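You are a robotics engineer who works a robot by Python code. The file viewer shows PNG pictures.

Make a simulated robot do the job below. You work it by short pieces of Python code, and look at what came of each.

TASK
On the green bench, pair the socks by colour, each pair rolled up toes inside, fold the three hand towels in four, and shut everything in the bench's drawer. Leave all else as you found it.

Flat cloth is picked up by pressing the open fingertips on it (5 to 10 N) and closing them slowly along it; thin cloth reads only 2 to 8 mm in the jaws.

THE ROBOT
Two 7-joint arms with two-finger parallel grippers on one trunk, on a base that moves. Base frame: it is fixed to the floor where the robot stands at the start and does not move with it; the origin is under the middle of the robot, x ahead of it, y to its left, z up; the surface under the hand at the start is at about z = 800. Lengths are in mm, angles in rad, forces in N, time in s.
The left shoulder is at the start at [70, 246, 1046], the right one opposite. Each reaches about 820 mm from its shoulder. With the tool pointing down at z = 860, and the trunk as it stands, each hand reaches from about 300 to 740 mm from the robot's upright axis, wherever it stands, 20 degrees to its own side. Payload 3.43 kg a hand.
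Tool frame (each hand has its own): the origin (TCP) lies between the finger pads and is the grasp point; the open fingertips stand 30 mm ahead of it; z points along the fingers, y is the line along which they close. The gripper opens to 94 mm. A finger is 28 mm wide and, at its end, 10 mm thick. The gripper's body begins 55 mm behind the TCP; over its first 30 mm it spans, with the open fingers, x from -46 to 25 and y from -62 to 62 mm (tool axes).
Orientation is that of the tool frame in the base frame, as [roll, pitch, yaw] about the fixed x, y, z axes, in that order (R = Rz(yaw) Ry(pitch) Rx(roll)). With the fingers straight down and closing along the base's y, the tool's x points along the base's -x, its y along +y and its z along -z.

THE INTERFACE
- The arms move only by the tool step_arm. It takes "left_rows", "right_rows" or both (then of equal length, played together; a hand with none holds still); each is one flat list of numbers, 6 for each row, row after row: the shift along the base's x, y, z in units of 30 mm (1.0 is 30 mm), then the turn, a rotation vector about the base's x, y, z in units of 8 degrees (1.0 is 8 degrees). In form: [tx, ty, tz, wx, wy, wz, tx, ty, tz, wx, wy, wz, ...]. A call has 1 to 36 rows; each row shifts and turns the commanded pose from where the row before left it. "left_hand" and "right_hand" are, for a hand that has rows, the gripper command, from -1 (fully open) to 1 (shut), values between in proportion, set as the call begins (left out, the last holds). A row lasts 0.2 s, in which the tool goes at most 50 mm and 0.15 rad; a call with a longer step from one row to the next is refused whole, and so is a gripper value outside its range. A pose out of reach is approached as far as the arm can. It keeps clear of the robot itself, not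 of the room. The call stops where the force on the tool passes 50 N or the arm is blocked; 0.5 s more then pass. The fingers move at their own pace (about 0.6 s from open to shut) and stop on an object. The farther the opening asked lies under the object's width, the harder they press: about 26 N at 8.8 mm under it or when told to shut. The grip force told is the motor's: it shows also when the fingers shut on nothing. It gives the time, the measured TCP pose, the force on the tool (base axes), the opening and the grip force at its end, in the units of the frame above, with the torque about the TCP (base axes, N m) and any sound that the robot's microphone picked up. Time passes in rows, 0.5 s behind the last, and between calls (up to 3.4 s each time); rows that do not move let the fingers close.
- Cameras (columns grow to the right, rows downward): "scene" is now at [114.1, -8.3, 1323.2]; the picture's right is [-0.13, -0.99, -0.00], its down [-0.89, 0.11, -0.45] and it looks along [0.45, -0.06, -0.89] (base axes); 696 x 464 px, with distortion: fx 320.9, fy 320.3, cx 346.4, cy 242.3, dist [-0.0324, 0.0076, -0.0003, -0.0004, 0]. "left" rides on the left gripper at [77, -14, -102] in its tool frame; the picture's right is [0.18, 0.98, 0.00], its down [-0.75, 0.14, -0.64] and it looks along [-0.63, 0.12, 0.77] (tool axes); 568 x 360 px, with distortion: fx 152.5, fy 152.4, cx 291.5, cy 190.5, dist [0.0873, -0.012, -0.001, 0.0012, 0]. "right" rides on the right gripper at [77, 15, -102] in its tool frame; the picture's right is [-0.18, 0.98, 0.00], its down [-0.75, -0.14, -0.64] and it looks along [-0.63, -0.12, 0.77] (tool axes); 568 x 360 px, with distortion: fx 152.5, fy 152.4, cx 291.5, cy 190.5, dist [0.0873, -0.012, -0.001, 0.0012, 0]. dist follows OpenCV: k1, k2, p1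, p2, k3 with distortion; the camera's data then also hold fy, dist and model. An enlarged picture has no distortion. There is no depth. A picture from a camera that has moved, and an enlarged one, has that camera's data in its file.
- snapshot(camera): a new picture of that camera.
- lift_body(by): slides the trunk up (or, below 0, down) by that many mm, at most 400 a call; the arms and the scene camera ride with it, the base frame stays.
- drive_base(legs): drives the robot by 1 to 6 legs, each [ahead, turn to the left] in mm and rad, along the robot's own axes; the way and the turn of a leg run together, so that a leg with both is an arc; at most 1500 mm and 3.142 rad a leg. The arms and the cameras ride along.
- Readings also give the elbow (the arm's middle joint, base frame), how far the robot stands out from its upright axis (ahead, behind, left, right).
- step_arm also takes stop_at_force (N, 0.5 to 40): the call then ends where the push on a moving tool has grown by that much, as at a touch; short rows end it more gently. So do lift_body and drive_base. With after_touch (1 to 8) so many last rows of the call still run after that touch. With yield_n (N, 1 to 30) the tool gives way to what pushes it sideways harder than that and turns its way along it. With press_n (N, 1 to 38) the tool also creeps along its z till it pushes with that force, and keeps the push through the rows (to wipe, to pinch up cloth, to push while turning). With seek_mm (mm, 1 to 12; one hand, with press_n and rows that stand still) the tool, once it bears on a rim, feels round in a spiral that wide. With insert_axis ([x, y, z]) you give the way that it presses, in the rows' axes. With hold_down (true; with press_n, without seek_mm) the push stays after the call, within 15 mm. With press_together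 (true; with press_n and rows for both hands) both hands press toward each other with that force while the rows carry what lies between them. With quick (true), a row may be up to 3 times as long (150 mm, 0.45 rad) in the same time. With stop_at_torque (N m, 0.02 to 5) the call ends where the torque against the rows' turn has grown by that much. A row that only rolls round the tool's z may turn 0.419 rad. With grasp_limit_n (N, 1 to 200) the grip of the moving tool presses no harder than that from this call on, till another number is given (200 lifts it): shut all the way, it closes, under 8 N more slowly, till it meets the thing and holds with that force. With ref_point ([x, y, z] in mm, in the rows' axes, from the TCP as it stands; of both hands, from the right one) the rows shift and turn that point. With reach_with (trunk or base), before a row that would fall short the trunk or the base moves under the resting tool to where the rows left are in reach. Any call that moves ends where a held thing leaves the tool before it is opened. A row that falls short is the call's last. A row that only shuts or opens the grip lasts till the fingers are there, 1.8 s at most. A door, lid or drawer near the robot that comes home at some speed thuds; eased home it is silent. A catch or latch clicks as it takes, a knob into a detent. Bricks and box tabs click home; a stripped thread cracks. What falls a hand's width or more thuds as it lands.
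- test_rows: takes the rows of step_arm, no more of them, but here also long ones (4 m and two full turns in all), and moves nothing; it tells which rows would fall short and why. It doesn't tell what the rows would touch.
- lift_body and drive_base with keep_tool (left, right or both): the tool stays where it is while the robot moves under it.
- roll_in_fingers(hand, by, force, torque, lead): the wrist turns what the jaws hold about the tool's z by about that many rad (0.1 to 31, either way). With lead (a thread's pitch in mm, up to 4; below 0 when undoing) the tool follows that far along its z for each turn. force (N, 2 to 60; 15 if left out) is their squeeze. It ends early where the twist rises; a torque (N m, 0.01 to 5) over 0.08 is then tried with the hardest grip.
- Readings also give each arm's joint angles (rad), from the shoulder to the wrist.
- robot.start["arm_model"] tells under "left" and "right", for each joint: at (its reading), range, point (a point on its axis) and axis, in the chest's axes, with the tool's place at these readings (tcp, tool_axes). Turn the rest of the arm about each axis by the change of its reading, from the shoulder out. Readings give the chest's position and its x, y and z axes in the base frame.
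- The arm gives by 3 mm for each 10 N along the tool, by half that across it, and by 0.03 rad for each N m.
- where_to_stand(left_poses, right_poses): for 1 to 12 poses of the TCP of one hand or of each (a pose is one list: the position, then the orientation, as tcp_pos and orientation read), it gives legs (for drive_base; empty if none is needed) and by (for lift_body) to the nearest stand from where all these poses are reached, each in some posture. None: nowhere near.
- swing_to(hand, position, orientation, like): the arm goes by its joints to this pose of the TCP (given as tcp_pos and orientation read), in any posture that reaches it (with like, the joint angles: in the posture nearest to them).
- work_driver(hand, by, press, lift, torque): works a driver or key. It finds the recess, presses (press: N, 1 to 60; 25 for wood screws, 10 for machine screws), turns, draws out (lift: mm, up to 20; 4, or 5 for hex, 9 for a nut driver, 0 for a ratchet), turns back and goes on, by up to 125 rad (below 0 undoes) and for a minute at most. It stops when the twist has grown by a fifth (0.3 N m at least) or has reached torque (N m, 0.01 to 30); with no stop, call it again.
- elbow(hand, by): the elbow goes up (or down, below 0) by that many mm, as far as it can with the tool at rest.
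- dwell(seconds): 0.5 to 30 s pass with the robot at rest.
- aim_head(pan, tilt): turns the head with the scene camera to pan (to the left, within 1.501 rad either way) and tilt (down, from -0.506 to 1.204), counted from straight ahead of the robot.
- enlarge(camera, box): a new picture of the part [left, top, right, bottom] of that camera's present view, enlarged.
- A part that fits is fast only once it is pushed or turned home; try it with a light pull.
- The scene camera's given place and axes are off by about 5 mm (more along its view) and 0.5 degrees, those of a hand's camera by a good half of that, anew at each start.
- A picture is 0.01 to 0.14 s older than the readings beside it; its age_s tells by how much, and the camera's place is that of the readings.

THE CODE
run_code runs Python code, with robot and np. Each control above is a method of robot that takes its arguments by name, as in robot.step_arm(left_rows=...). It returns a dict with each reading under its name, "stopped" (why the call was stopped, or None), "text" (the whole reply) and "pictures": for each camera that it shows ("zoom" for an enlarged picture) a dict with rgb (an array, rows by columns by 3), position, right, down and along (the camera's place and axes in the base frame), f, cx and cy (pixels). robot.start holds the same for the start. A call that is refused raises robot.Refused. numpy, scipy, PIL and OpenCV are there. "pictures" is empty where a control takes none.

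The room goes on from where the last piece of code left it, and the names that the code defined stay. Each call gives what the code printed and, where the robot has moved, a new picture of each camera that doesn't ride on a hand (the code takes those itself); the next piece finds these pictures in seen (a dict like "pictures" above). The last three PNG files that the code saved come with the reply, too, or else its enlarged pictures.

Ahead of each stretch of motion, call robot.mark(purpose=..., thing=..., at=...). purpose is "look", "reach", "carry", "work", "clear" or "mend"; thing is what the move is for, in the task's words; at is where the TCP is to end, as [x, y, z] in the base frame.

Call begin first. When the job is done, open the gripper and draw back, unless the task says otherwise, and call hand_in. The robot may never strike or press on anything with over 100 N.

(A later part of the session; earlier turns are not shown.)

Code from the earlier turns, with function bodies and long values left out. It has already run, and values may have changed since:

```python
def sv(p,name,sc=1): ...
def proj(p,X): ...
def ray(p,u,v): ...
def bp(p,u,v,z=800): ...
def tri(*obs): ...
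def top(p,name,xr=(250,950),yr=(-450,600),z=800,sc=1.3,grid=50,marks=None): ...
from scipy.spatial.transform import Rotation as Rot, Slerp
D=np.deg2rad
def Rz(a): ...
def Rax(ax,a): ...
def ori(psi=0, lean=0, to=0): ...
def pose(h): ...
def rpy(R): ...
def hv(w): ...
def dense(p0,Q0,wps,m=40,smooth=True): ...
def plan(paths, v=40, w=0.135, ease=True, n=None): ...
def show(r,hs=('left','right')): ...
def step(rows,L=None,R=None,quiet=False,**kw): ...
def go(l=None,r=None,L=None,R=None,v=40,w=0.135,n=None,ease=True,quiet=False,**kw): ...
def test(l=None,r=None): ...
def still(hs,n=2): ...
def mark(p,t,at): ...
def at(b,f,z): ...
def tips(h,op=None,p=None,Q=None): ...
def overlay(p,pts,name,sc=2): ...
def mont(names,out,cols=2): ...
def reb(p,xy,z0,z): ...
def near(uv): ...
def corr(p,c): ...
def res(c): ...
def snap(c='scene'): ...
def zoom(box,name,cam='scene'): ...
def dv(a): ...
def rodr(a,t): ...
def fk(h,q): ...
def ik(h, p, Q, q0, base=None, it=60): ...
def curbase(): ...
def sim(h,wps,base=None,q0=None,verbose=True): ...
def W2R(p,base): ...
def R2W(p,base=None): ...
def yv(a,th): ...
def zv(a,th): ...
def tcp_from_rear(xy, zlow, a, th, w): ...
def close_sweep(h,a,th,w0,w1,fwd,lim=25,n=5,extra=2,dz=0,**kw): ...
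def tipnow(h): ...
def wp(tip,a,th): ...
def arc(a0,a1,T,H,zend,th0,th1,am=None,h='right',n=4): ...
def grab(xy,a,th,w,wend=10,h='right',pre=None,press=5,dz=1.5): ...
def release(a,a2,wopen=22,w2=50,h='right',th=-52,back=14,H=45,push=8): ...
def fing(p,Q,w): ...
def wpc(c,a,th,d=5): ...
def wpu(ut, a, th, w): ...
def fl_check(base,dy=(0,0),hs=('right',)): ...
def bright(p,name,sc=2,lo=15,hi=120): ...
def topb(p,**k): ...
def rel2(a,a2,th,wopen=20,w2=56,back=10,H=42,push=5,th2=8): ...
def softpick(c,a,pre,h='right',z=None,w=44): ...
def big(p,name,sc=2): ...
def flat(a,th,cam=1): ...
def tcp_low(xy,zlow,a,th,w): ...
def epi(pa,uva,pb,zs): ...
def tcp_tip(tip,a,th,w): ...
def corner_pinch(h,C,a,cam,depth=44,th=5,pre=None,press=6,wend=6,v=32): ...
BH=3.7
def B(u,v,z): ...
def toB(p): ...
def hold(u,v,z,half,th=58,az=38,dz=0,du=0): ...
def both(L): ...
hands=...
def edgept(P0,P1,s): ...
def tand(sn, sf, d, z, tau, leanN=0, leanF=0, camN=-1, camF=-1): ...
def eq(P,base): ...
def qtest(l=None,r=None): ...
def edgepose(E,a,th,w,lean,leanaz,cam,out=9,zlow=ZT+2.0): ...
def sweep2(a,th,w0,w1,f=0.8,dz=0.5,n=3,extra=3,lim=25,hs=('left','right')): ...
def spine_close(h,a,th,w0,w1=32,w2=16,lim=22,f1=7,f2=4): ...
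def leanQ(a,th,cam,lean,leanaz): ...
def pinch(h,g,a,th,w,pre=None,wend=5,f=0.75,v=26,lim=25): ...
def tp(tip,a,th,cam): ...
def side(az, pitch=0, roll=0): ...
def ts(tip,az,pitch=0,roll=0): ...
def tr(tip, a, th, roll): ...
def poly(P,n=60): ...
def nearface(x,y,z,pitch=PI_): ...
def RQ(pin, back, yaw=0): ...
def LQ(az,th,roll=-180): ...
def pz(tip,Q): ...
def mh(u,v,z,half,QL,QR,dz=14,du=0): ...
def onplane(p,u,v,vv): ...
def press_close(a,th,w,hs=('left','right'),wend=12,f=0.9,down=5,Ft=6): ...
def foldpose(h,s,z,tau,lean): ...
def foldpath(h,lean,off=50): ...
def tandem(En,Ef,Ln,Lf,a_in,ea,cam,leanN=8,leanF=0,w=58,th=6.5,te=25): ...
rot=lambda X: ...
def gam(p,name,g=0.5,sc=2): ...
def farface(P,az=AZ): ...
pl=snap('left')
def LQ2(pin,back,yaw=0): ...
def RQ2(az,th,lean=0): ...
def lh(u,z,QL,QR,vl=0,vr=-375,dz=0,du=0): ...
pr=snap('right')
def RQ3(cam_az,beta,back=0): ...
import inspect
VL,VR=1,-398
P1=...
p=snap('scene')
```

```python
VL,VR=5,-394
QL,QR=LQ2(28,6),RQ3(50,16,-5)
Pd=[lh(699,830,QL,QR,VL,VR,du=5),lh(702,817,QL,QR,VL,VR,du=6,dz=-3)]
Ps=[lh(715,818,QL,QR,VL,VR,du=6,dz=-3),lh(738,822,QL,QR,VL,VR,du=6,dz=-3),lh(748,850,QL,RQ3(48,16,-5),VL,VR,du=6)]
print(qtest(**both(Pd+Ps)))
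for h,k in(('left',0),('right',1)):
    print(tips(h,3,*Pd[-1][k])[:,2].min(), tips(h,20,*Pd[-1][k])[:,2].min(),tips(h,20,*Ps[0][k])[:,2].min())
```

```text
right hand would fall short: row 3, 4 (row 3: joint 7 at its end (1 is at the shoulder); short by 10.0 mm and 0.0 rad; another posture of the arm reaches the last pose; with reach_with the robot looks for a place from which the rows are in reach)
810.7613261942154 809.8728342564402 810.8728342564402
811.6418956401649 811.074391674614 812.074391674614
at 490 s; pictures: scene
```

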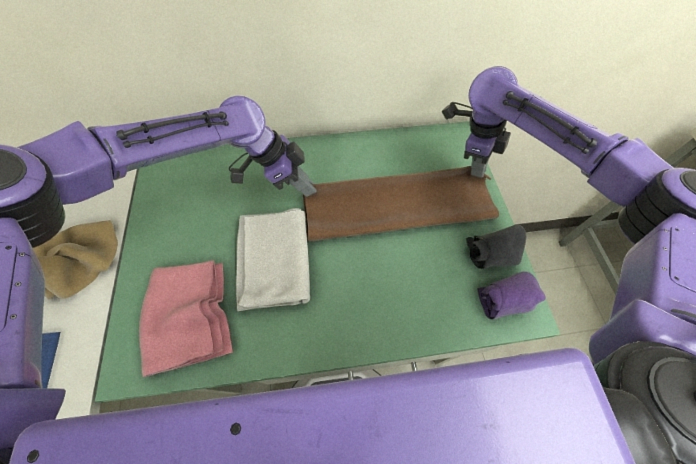

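```python
Pd=[lh(699,830,QL,RQ3(49,16,-5),VL,VR,du=5),lh(702,817,QL,RQ3(48,16,-5),VL,VR,du=6,dz=-3)]
Ps=[lh(715,818,QL,RQ3(45,16,-6),VL,VR,du=6,dz=-3),lh(738,822,QL,RQ3(40,16,-7),VL,VR,du=6,dz=-3),lh(746,856,QL,RQ3(34,14,-7),VL,VR,du=6)]
t=qtest(**both(Pd+Ps)); print(t)
if t.startswith('every'):
    mark('work','brown towel',Pd[-1][0][0])
    r=go(**both(Pd),v=12)
    mark('clear','brown towel',Ps[-1][0][0])
    r=step(still(('left','right'),2),L=20,R=20,quiet=True)
    r=go(**both(Ps),v=12)
    p=snap('scene'); big(p,'s.png',2); hands()
```

```text
every row is in reach
t=491.9 stop=None
 l p=[698.6, 77.5, 845.7] o=[-3.026, 0.482, 1.691] F=[1.3, -1.8, -1.2] op=2.9 g=25.8 q=[1.552, 0.297, 1.087, 1.126, -0.559, -1.051, -0.75]
 r p=[730.9, -328.7, 846.9] o=[3.072, 0.216, 0.883] F=[-0.8, -4.6, 0.1] op=2.9 g=26.6 q=[1.232, 0.794, 1.712, 1.145, -1.309, -1.873, -3.009]
  > left joints allow a turn about the tool's z of: [2.443, -4.363] | right joints allow a turn about the tool's z of: [6.109, 0.0]
t=494.9 stop=None
 l p=[743.2, 79.8, 881.9] o=[-3.025, 0.489, 1.693] F=[0.5, -0.7, -3.1] op=19.9 g=0.1 q=[1.55, 0.192, 1.141, 0.86, -0.428, -1.25, -0.782]
 r p=[775.1, -327.7, 885.3] o=[3.077, 0.147, 0.647] F=[0.3, -6.2, -3.3] op=19.9 g=0.0 q=[1.314, 0.656, 1.763, 0.869, -1.243, -1.922, -2.906]
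  > left joints allow a turn about the tool's z of: [2.443, -4.189] | right joints allow a turn about the tool's z of: [6.109, 0.0]
at 495 s; pictures: scene, s.png, h.png
```

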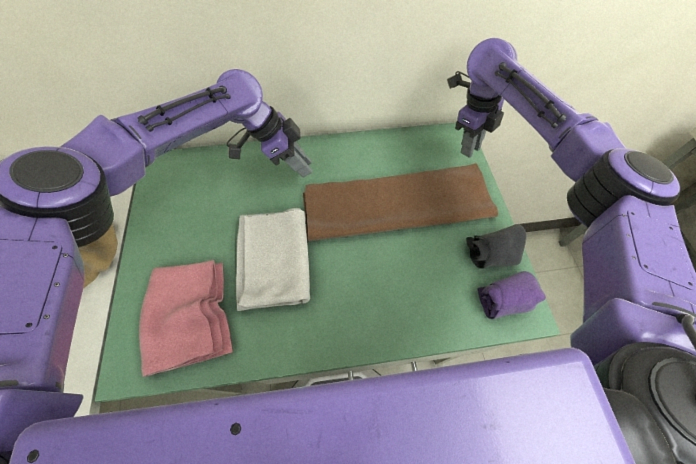

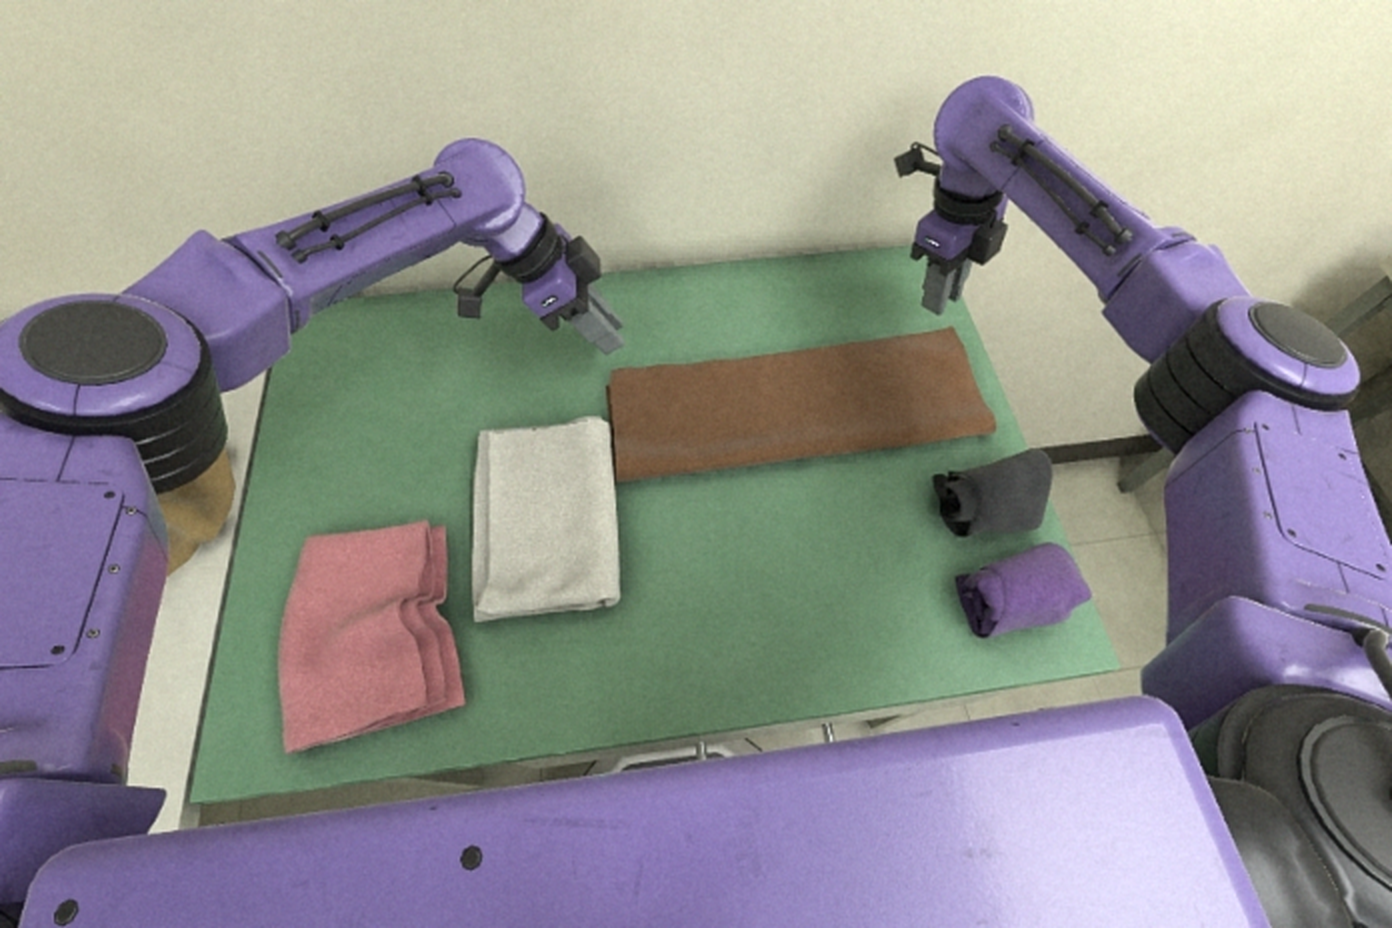

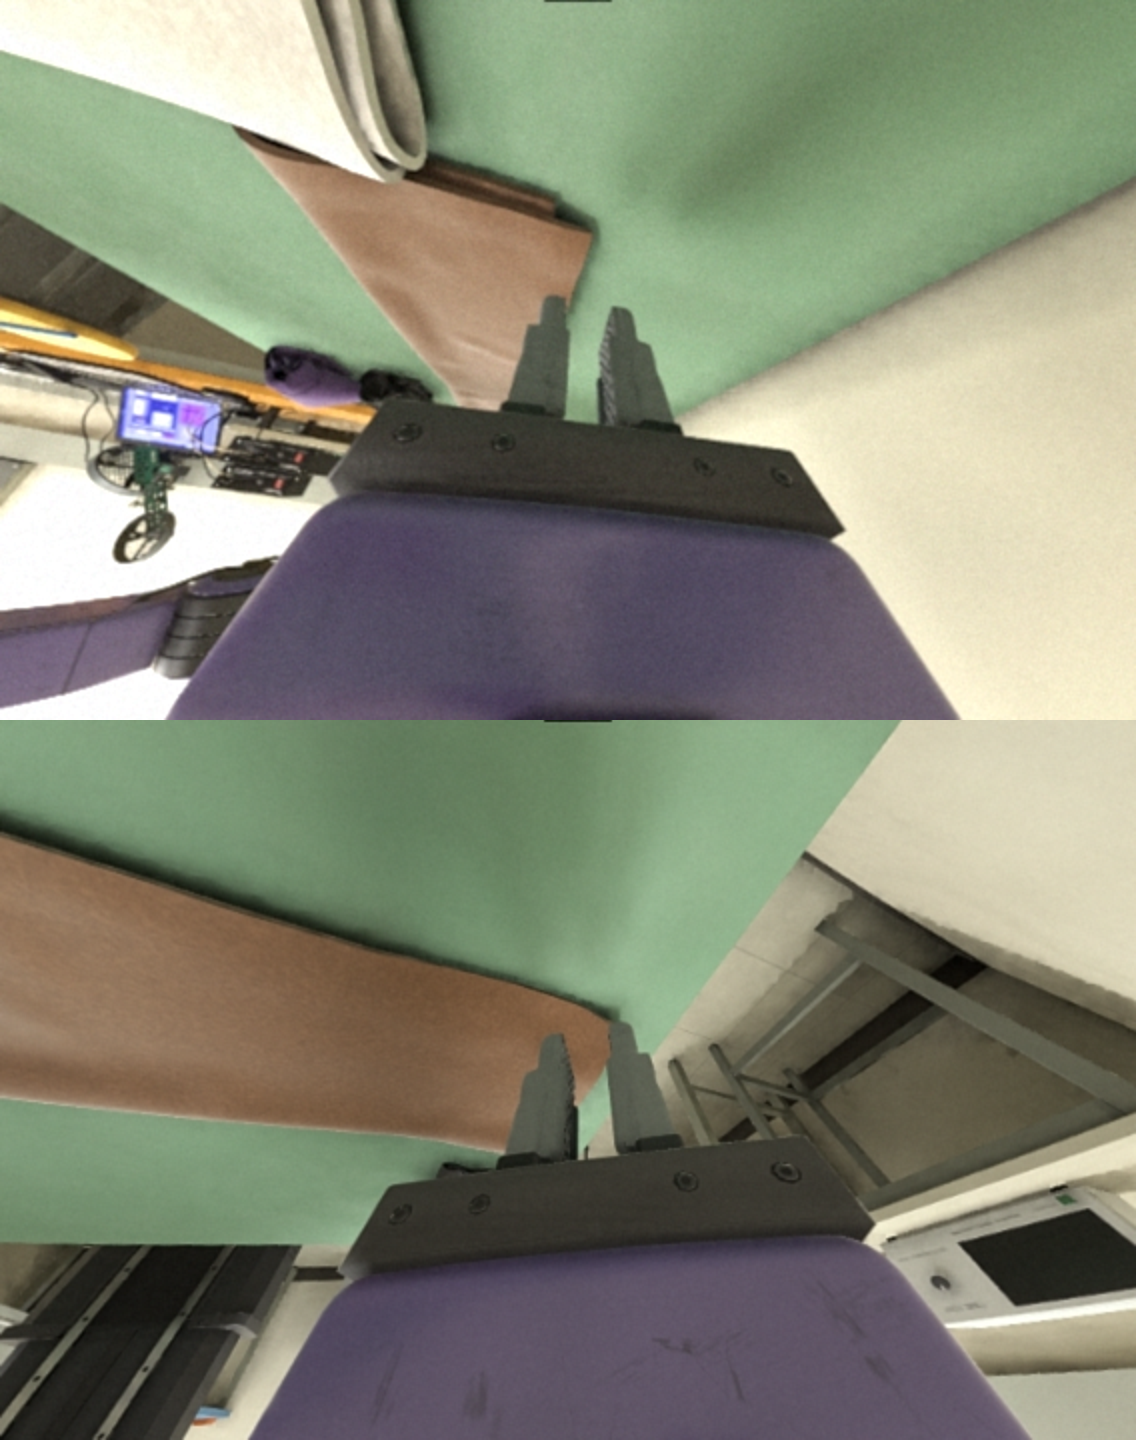

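```python
z1=zoom((420,140,530,230),'z1.png')
z2=zoom((270,160,370,250),'z2.png')
z3=zoom((280,130,540,260),None); top(z3,'t3.png',xr=(520,800),yr=(-430,130),sc=2,z=807)
print('L bottom corner',toB(bp(pl,556/2,198/2,803)),'L top corner',toB(bp(pl,592/2,230/2,806)))
```

```text
L bottom corner [716.67528625  27.10002242 803.        ] L top corner [736.52298128  18.55726953 806.        ]
at 495 s; pictures: z1.png, z2.png, t3.png
```

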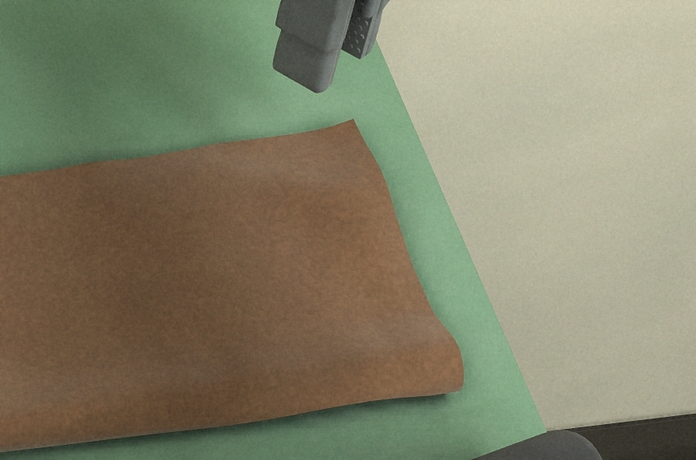

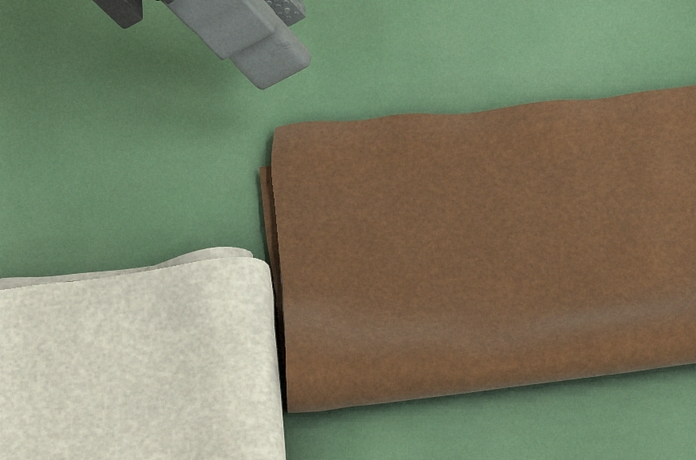

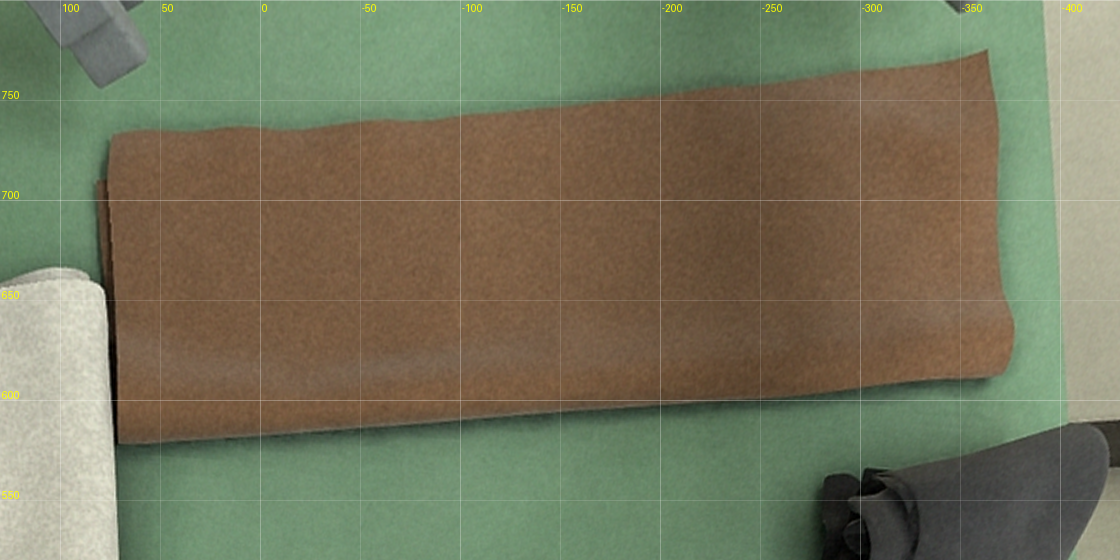

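```python
a_in=BH+90
E=B(664,-423,0); Lft=B(659,22,0)
def foldW(E,L,a_in,cam,lean=0,ea=BH,w=58,th=6.5,te=22,short=46):
    g=edgepose(E,a_in,th,w,lean,ea,cam,zlow=799.0)
    t0=E+36*dv(a_in); d=(L-E); S=np.linalg.norm(d[:2])-36-short; e_=d/np.linalg.norm(d); e_[2]=0
    W=[]
    for s,z,tau in[(0.04*S,840,3),(0.2*S,893,-4),(0.45*S,920,-12),(0.7*S,897,-.85*te),(0.9*S,852,-te),(S,830,-te),(S+38,833,-.3*te),(S+46,866,0)]:
        t=t0+s*e_; t[2]=z; W.append(pz(t,leanQ(a_in,tau,cam,lean,ea)))
    return g,W
g,W=foldW(E,Lft,a_in,1)
for P,op in[(g,58),(W[-3],10),(W[-3],36),(W[-2],36),(W[-1],36)]:
    T=tips('right',op,*P); print(np.round([toB(t) for t in T[[0,2,4,6]]],0).tolist())
QLh=LQ2(28,6)
Lp=[pz(B(720,60,900),QLh),pz(B(620,230,960),LQ2(15,6))]
Rp=[pz(B(715,-400,868),RQ3(18,6,-3)),(g[0]+[0,0,28],g[1]),(g[0]+[0,0,5],g[1])]
print(qtest(l=Lp,r=Rp))
print(qtest(r=Rp+W))
```

```text
[[650.0, -374.0, 807.0], [650.0, -364.0, 808.0], [650.0, -432.0, 800.0], [650.0, -442.0, 799.0]]
[[646.0, -19.0, 828.0], [646.0, -10.0, 824.0], [646.0, -29.0, 832.0], [646.0, -38.0, 836.0]]
[[646.0, -7.0, 823.0], [646.0, 2.0, 820.0], [646.0, -41.0, 837.0], [646.0, -50.0, 840.0]]
[[645.0, 32.0, 831.0], [645.0, 42.0, 830.0], [645.0, -4.0, 835.0], [645.0, -14.0, 836.0]]
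[[645.0, 40.0, 866.0], [645.0, 50.0, 866.0], [645.0, 4.0, 866.0], [645.0, -6.0, 866.0]]
Traceback (most recent call last):
  File "code200", line 16, in <module>
    print(qtest(l=Lp,r=Rp))
          ~~~~~^^^^^^^^^^^
  File "code98", line 6, in qtest
    with contextlib.redirect_stdout(io.StringIO()): t=test(l=l,r=r)
                                                      ~~~~^^^^^^^^^
  File "code5", line 77, in test
    t=robot.test_rows(**a); print(t['text']); return t
Refused: give rows for one hand, or as many for the one as for the other
at 495 s; pictures: none, as the robot has not moved
```

```python
def qtest(l=None,r=None,v=40,w=0.14):
    paths={}
    if l is not None: paths['left']=l
    if r is not None: paths['right']=r
    rows=plan(paths,v,w,False,None)
    N=len(next(iter(rows.values())))
    k=int(np.ceil(N/36))
    a={}
    for h,rw in rows.items():
        rw=np.asarray(rw); out=[]
        for i in range(0,N,k):
            ch=rw[i:i+k]; Rm=np.eye(3)
            for x in ch: Rm=Rot.from_rotvec(np.array(x[3:])*D(8)).as_matrix()@Rm
            out.append(np.r_[ch[:,:3].sum(0),Rot.from_matrix(Rm).as_rotvec()/D(8)])
        a[h+'_rows']=[float(x) for x in np.ravel(out)]
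    return robot.test_rows(**a)['text']
from scipy.spatial.transform import Rotation as Rot
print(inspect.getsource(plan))
aL=BH-90
Lp=[pz(B(728,60,900),Rz(15)@LQ2(24,6)),pz(B(660,280,930),flat(aL,6.5,1))]
print(qtest(l=Lp,r=Rp))
print(qtest(r=Rp+W))
```

```text
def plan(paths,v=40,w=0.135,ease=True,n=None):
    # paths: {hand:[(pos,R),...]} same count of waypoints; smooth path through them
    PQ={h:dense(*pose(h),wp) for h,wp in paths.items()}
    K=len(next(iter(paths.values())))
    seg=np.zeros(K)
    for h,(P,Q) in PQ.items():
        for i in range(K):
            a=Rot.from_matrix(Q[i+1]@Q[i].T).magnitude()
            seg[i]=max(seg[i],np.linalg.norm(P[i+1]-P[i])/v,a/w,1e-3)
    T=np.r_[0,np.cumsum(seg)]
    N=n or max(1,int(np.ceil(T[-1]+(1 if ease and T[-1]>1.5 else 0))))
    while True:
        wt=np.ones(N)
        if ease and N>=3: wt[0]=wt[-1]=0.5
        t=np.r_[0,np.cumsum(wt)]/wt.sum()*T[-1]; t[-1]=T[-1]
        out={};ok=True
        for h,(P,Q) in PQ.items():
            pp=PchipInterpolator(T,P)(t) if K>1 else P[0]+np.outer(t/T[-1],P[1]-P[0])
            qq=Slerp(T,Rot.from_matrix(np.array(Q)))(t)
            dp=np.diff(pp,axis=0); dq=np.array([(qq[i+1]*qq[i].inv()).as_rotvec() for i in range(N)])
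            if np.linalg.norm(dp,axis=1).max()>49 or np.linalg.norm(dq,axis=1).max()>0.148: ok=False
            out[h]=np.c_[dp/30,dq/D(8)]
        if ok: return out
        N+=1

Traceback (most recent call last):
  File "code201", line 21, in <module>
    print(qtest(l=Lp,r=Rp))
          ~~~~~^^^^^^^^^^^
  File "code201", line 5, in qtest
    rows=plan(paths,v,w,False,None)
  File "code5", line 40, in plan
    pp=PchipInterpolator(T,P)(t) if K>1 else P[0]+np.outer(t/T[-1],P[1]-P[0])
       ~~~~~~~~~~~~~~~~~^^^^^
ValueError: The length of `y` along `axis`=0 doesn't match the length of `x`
at 495 s; pictures: none, as the robot has not moved
```

```python
Lp=[pz(B(728,90,900),Rz(25)@LQ2(22,6)),pz(B(675,250,928),Rz(-14)@flat(aL,9,1)),pz(B(660,280,930),flat(aL,6.5,1))]
print(qtest(l=Lp,r=Rp))
print(qtest(r=Rp+W))
print(Lp[0][1].round(2),Lp[1][1].round(2))
```

```text
every row is in reach
every row is in reach
[[-0.48  0.87  0.09]
 [ 0.79  0.48 -0.38]
 [-0.37 -0.1  -0.92]] [[-0.98  0.18 -0.03]
 [ 0.18  0.97 -0.15]
 [ 0.   -0.16 -0.99]]
at 495 s; pictures: scene
```

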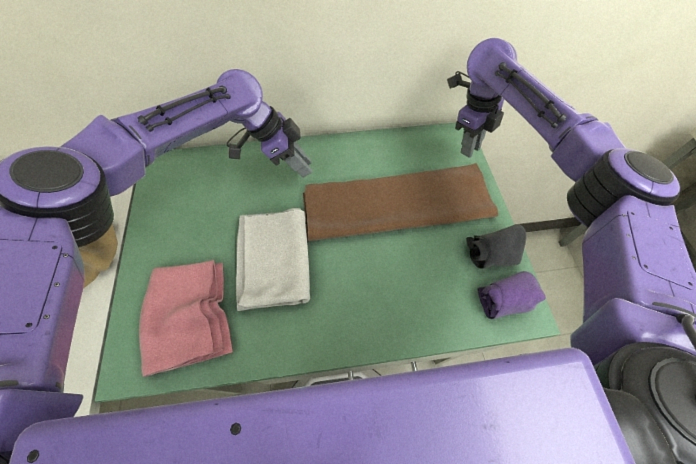

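```python
mark('reach','brown towel',g[0])
r=go(l=Lp,r=Rp,L=66,R=58,v=32)
hands(); z1=zoom((420,140,530,230),'z1.png')
```

```text
t=498.0 stop=None
 l p=[639.8, 338.1, 960.0] o=[-3.025, 0.0, -3.082] F=[-0.4, 3.0, -3.9] op=66.0 g=0.1 q=[2.33, 0.684, 0.435, 1.674, -0.534, -1.131, 0.714]
 r p=[689.0, -349.7, 839.2] o=[-3.032, 0.002, 0.059] F=[-0.2, -6.9, -3.4] op=57.9 g=0.0 q=[1.122, 1.082, 1.787, 1.37, -1.164, -1.578, -2.417]
  > left joints allow a turn about the tool's z of: [4.014, -3.316] | right joints allow a turn about the tool's z of: [5.411, -0.524]
at 498 s; pictures: scene, h.png, z1.png
```

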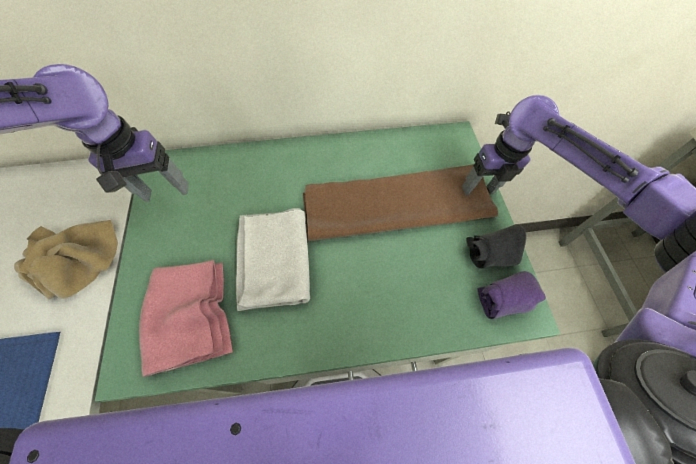

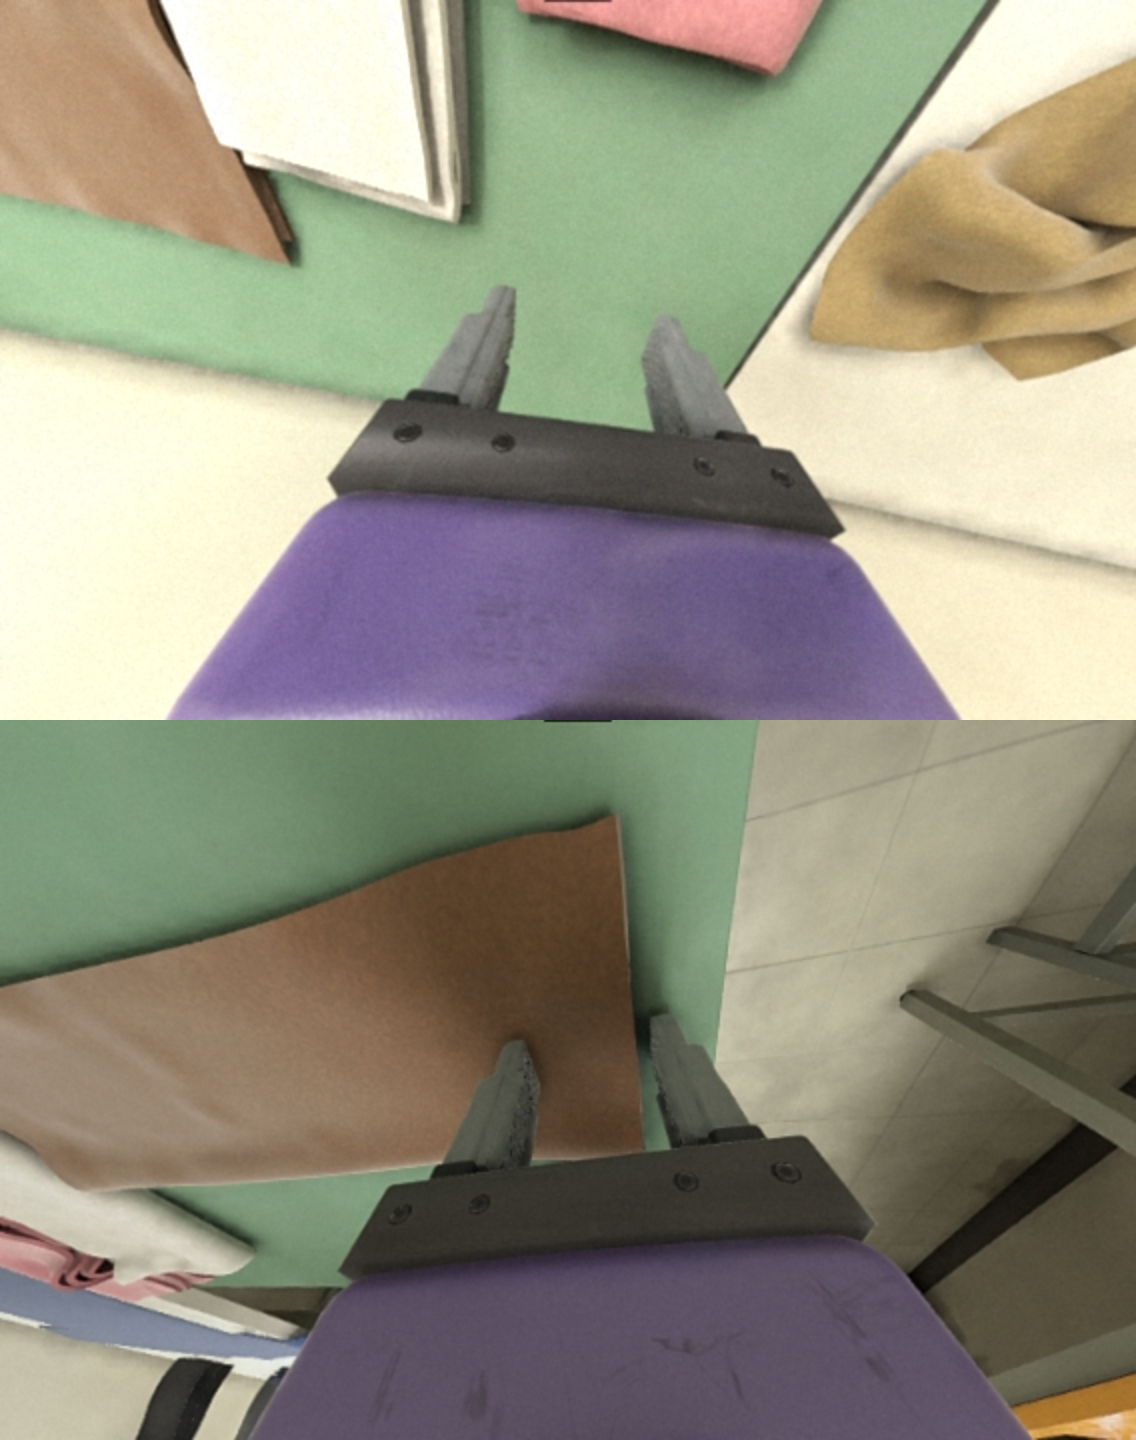

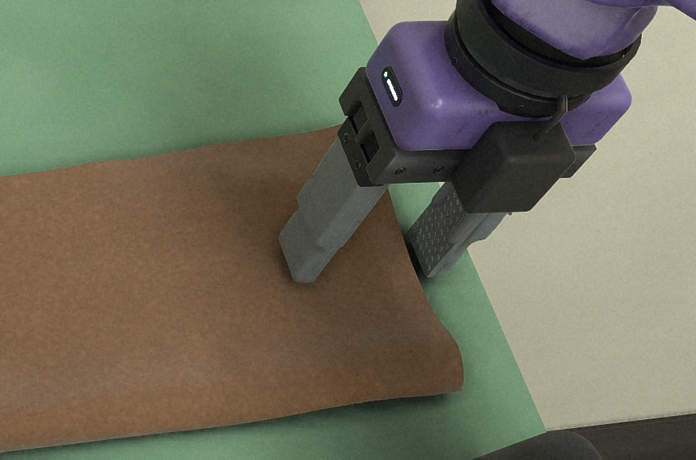

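```python
mark('reach','brown towel',g[0])
r=press_close(a_in,6.5,58,hs=('right',))
hands(); z1=zoom((420,140,530,230),'z1.png')
```

```text
right low 800.3 [ 0.6 -0.3  1.1]
t=500.2 stop=None
 r p=[687.7, -333.6, 834.5] o=[-3.035, -0.005, 0.061] F=[0.2, -14.7, 5.7] op=8.2 g=25.6 q=[1.127, 1.065, 1.763, 1.396, -1.187, -1.555, -2.382]
  > right joints allow a turn about the tool's z of: [5.411, -0.524]
at 500 s; pictures: scene, h.png, z1.png
```

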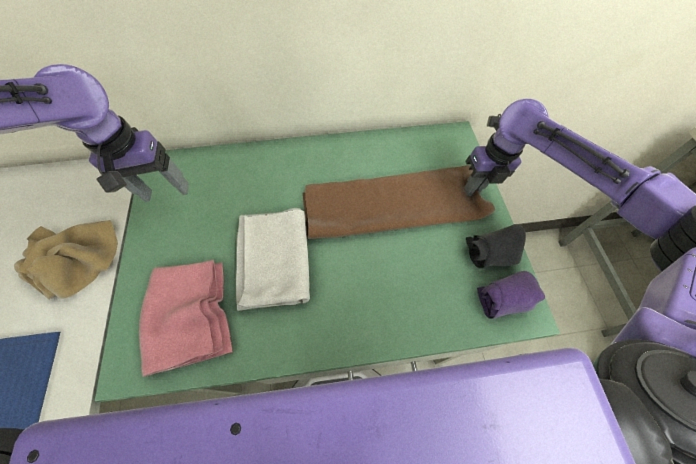

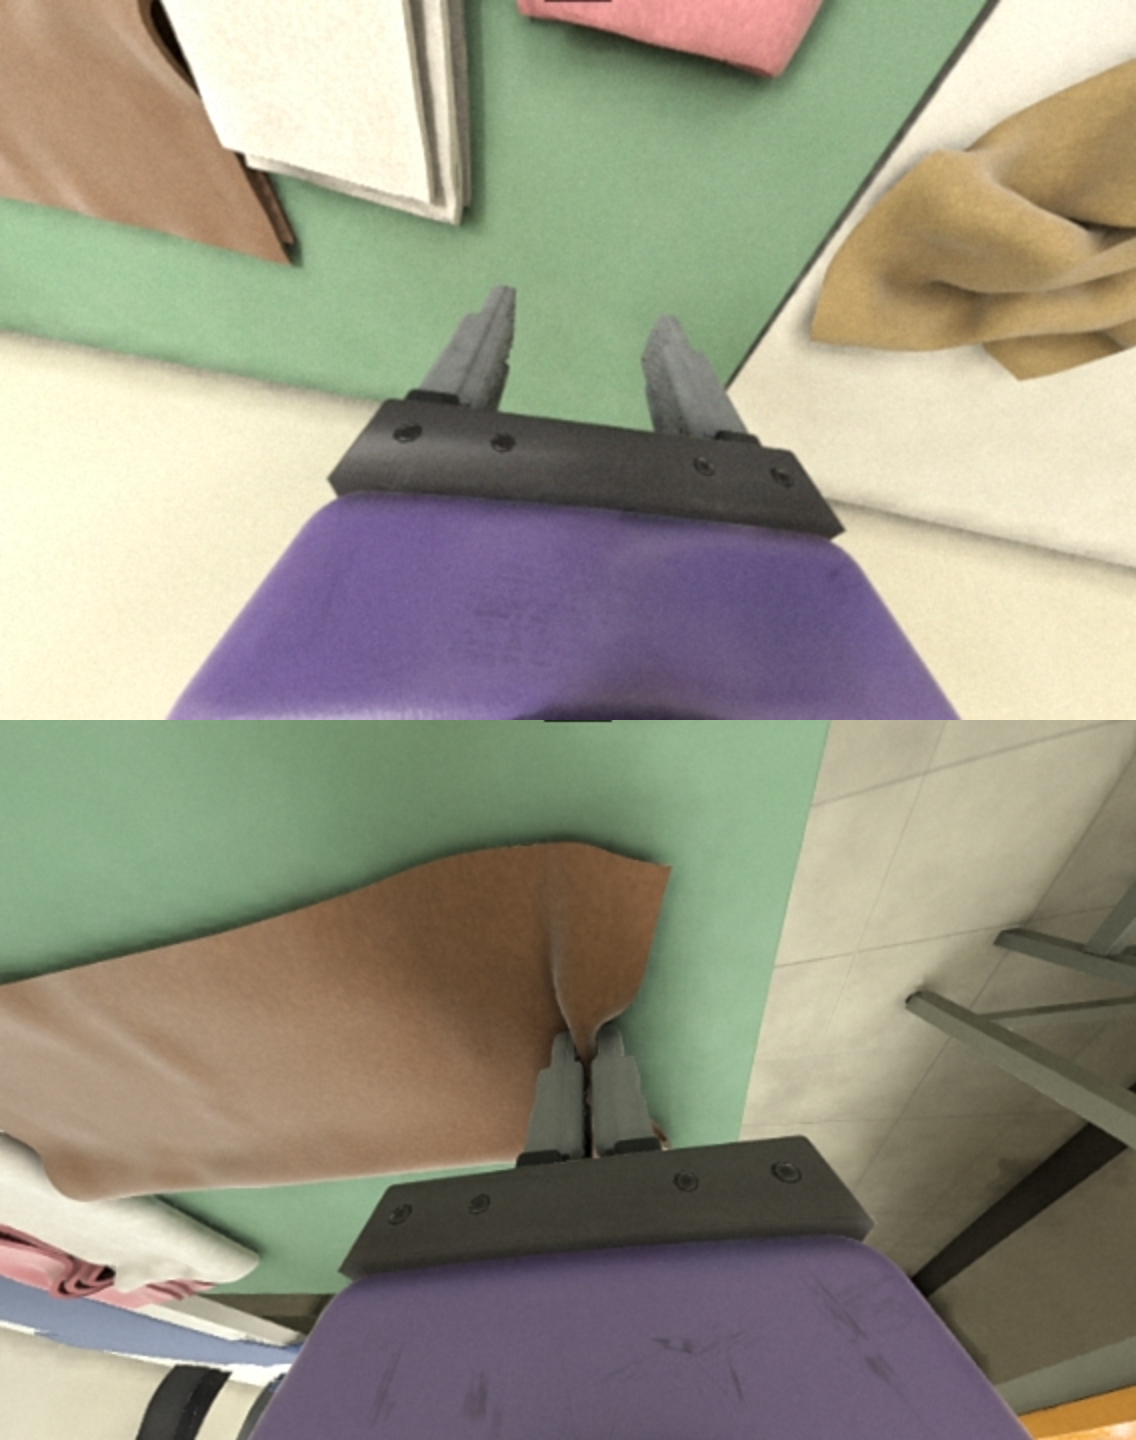

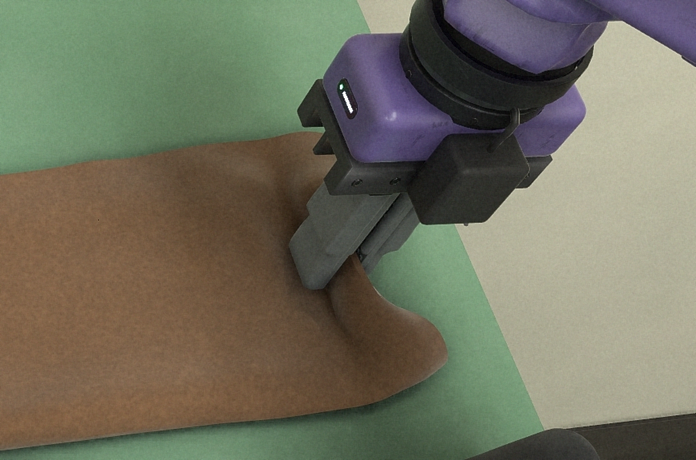

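```python
print(toB(tipnow('right')))
mark('work','brown towel',W[-3][0])
r=go(r=W[:3],v=20)
p=snap('scene'); big(p,'s.png',2); hands()
```

```text
[ 664.06023709 -387.06524811  804.67064147]
t=503.0 stop=None
 r p=[674.7, -156.7, 945.2] o=[2.939, 0.002, 0.061] F=[0.7, -7.0, -3.2] op=7.2 g=23.7 q=[1.463, 0.728, 1.602, 1.628, -1.066, -2.093, -1.536]
  > right joints allow a turn about the tool's z of: [5.76, -1.571]
at 504 s; pictures: scene, s.png, h.png
```

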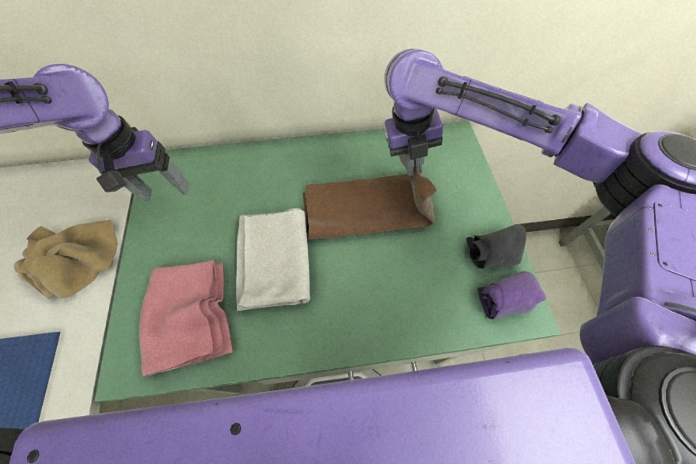

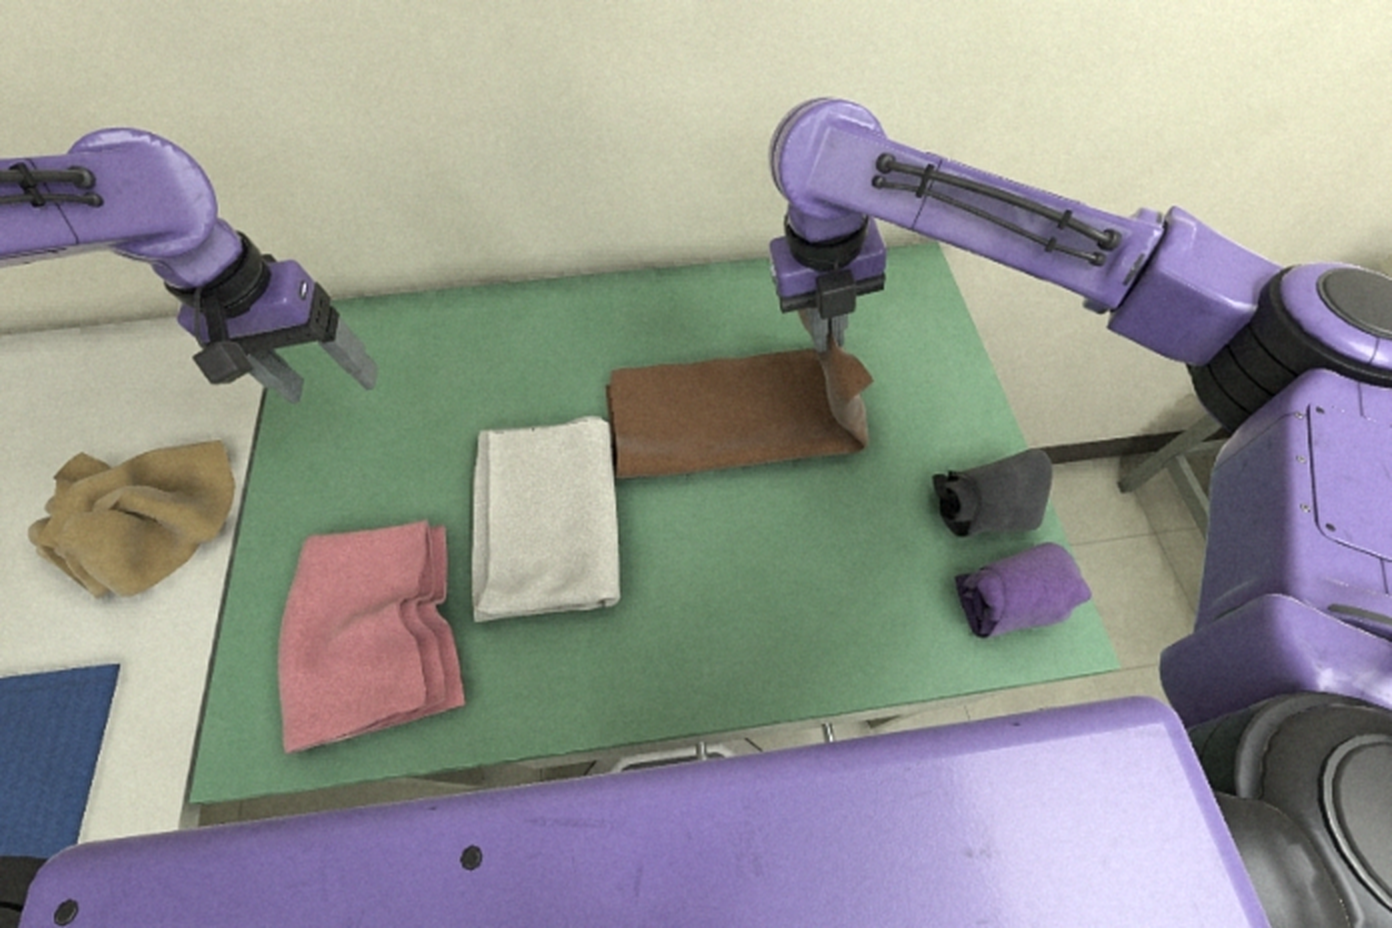

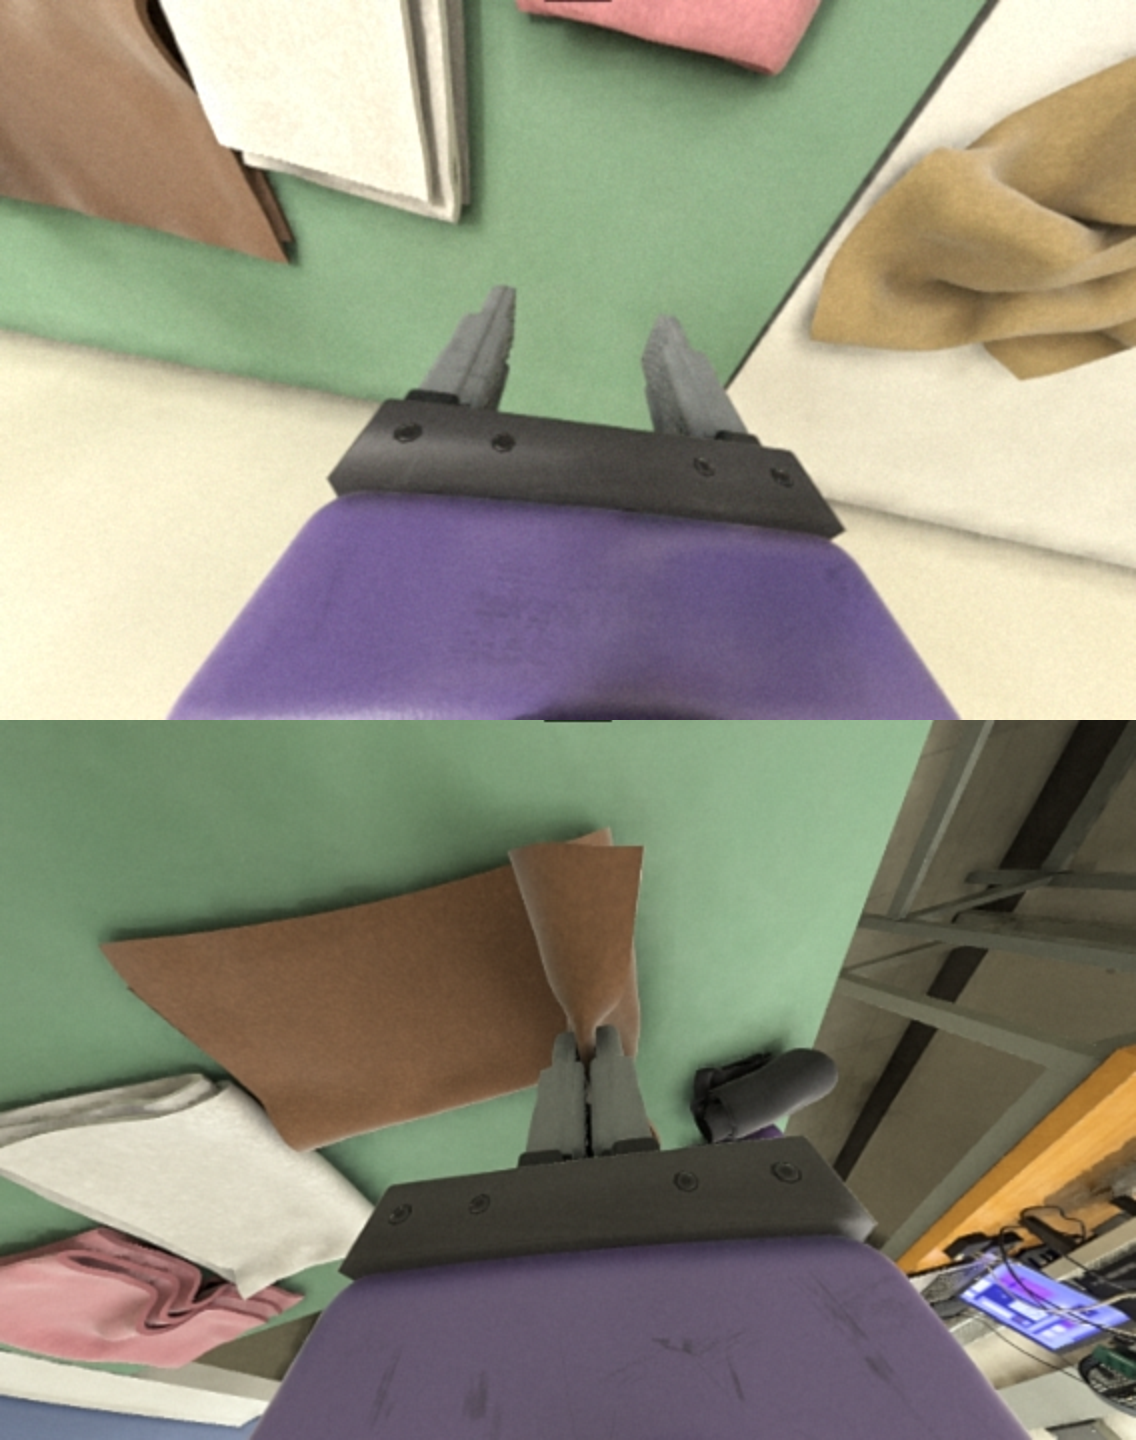

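```python
r=go(r=W[3:6],v=16)
print(toB(tipnow('right')))
z2=zoom((270,140,420,260),'z2.png'); hands()
```

```text
t=507.3 stop=None
 r p=[659.5, 42.7, 858.2] o=[2.756, 0.004, 0.066] F=[1.2, -6.6, -2.8] op=7.0 g=23.2 q=[1.365, -0.01, 1.443, 1.045, -1.147, -2.107, -1.34]
  > right joints allow a turn about the tool's z of: [4.712, -1.745]
[659.94682513 -24.20436045 830.40295157]
at 507 s; pictures: scene, z2.png, h.png
```

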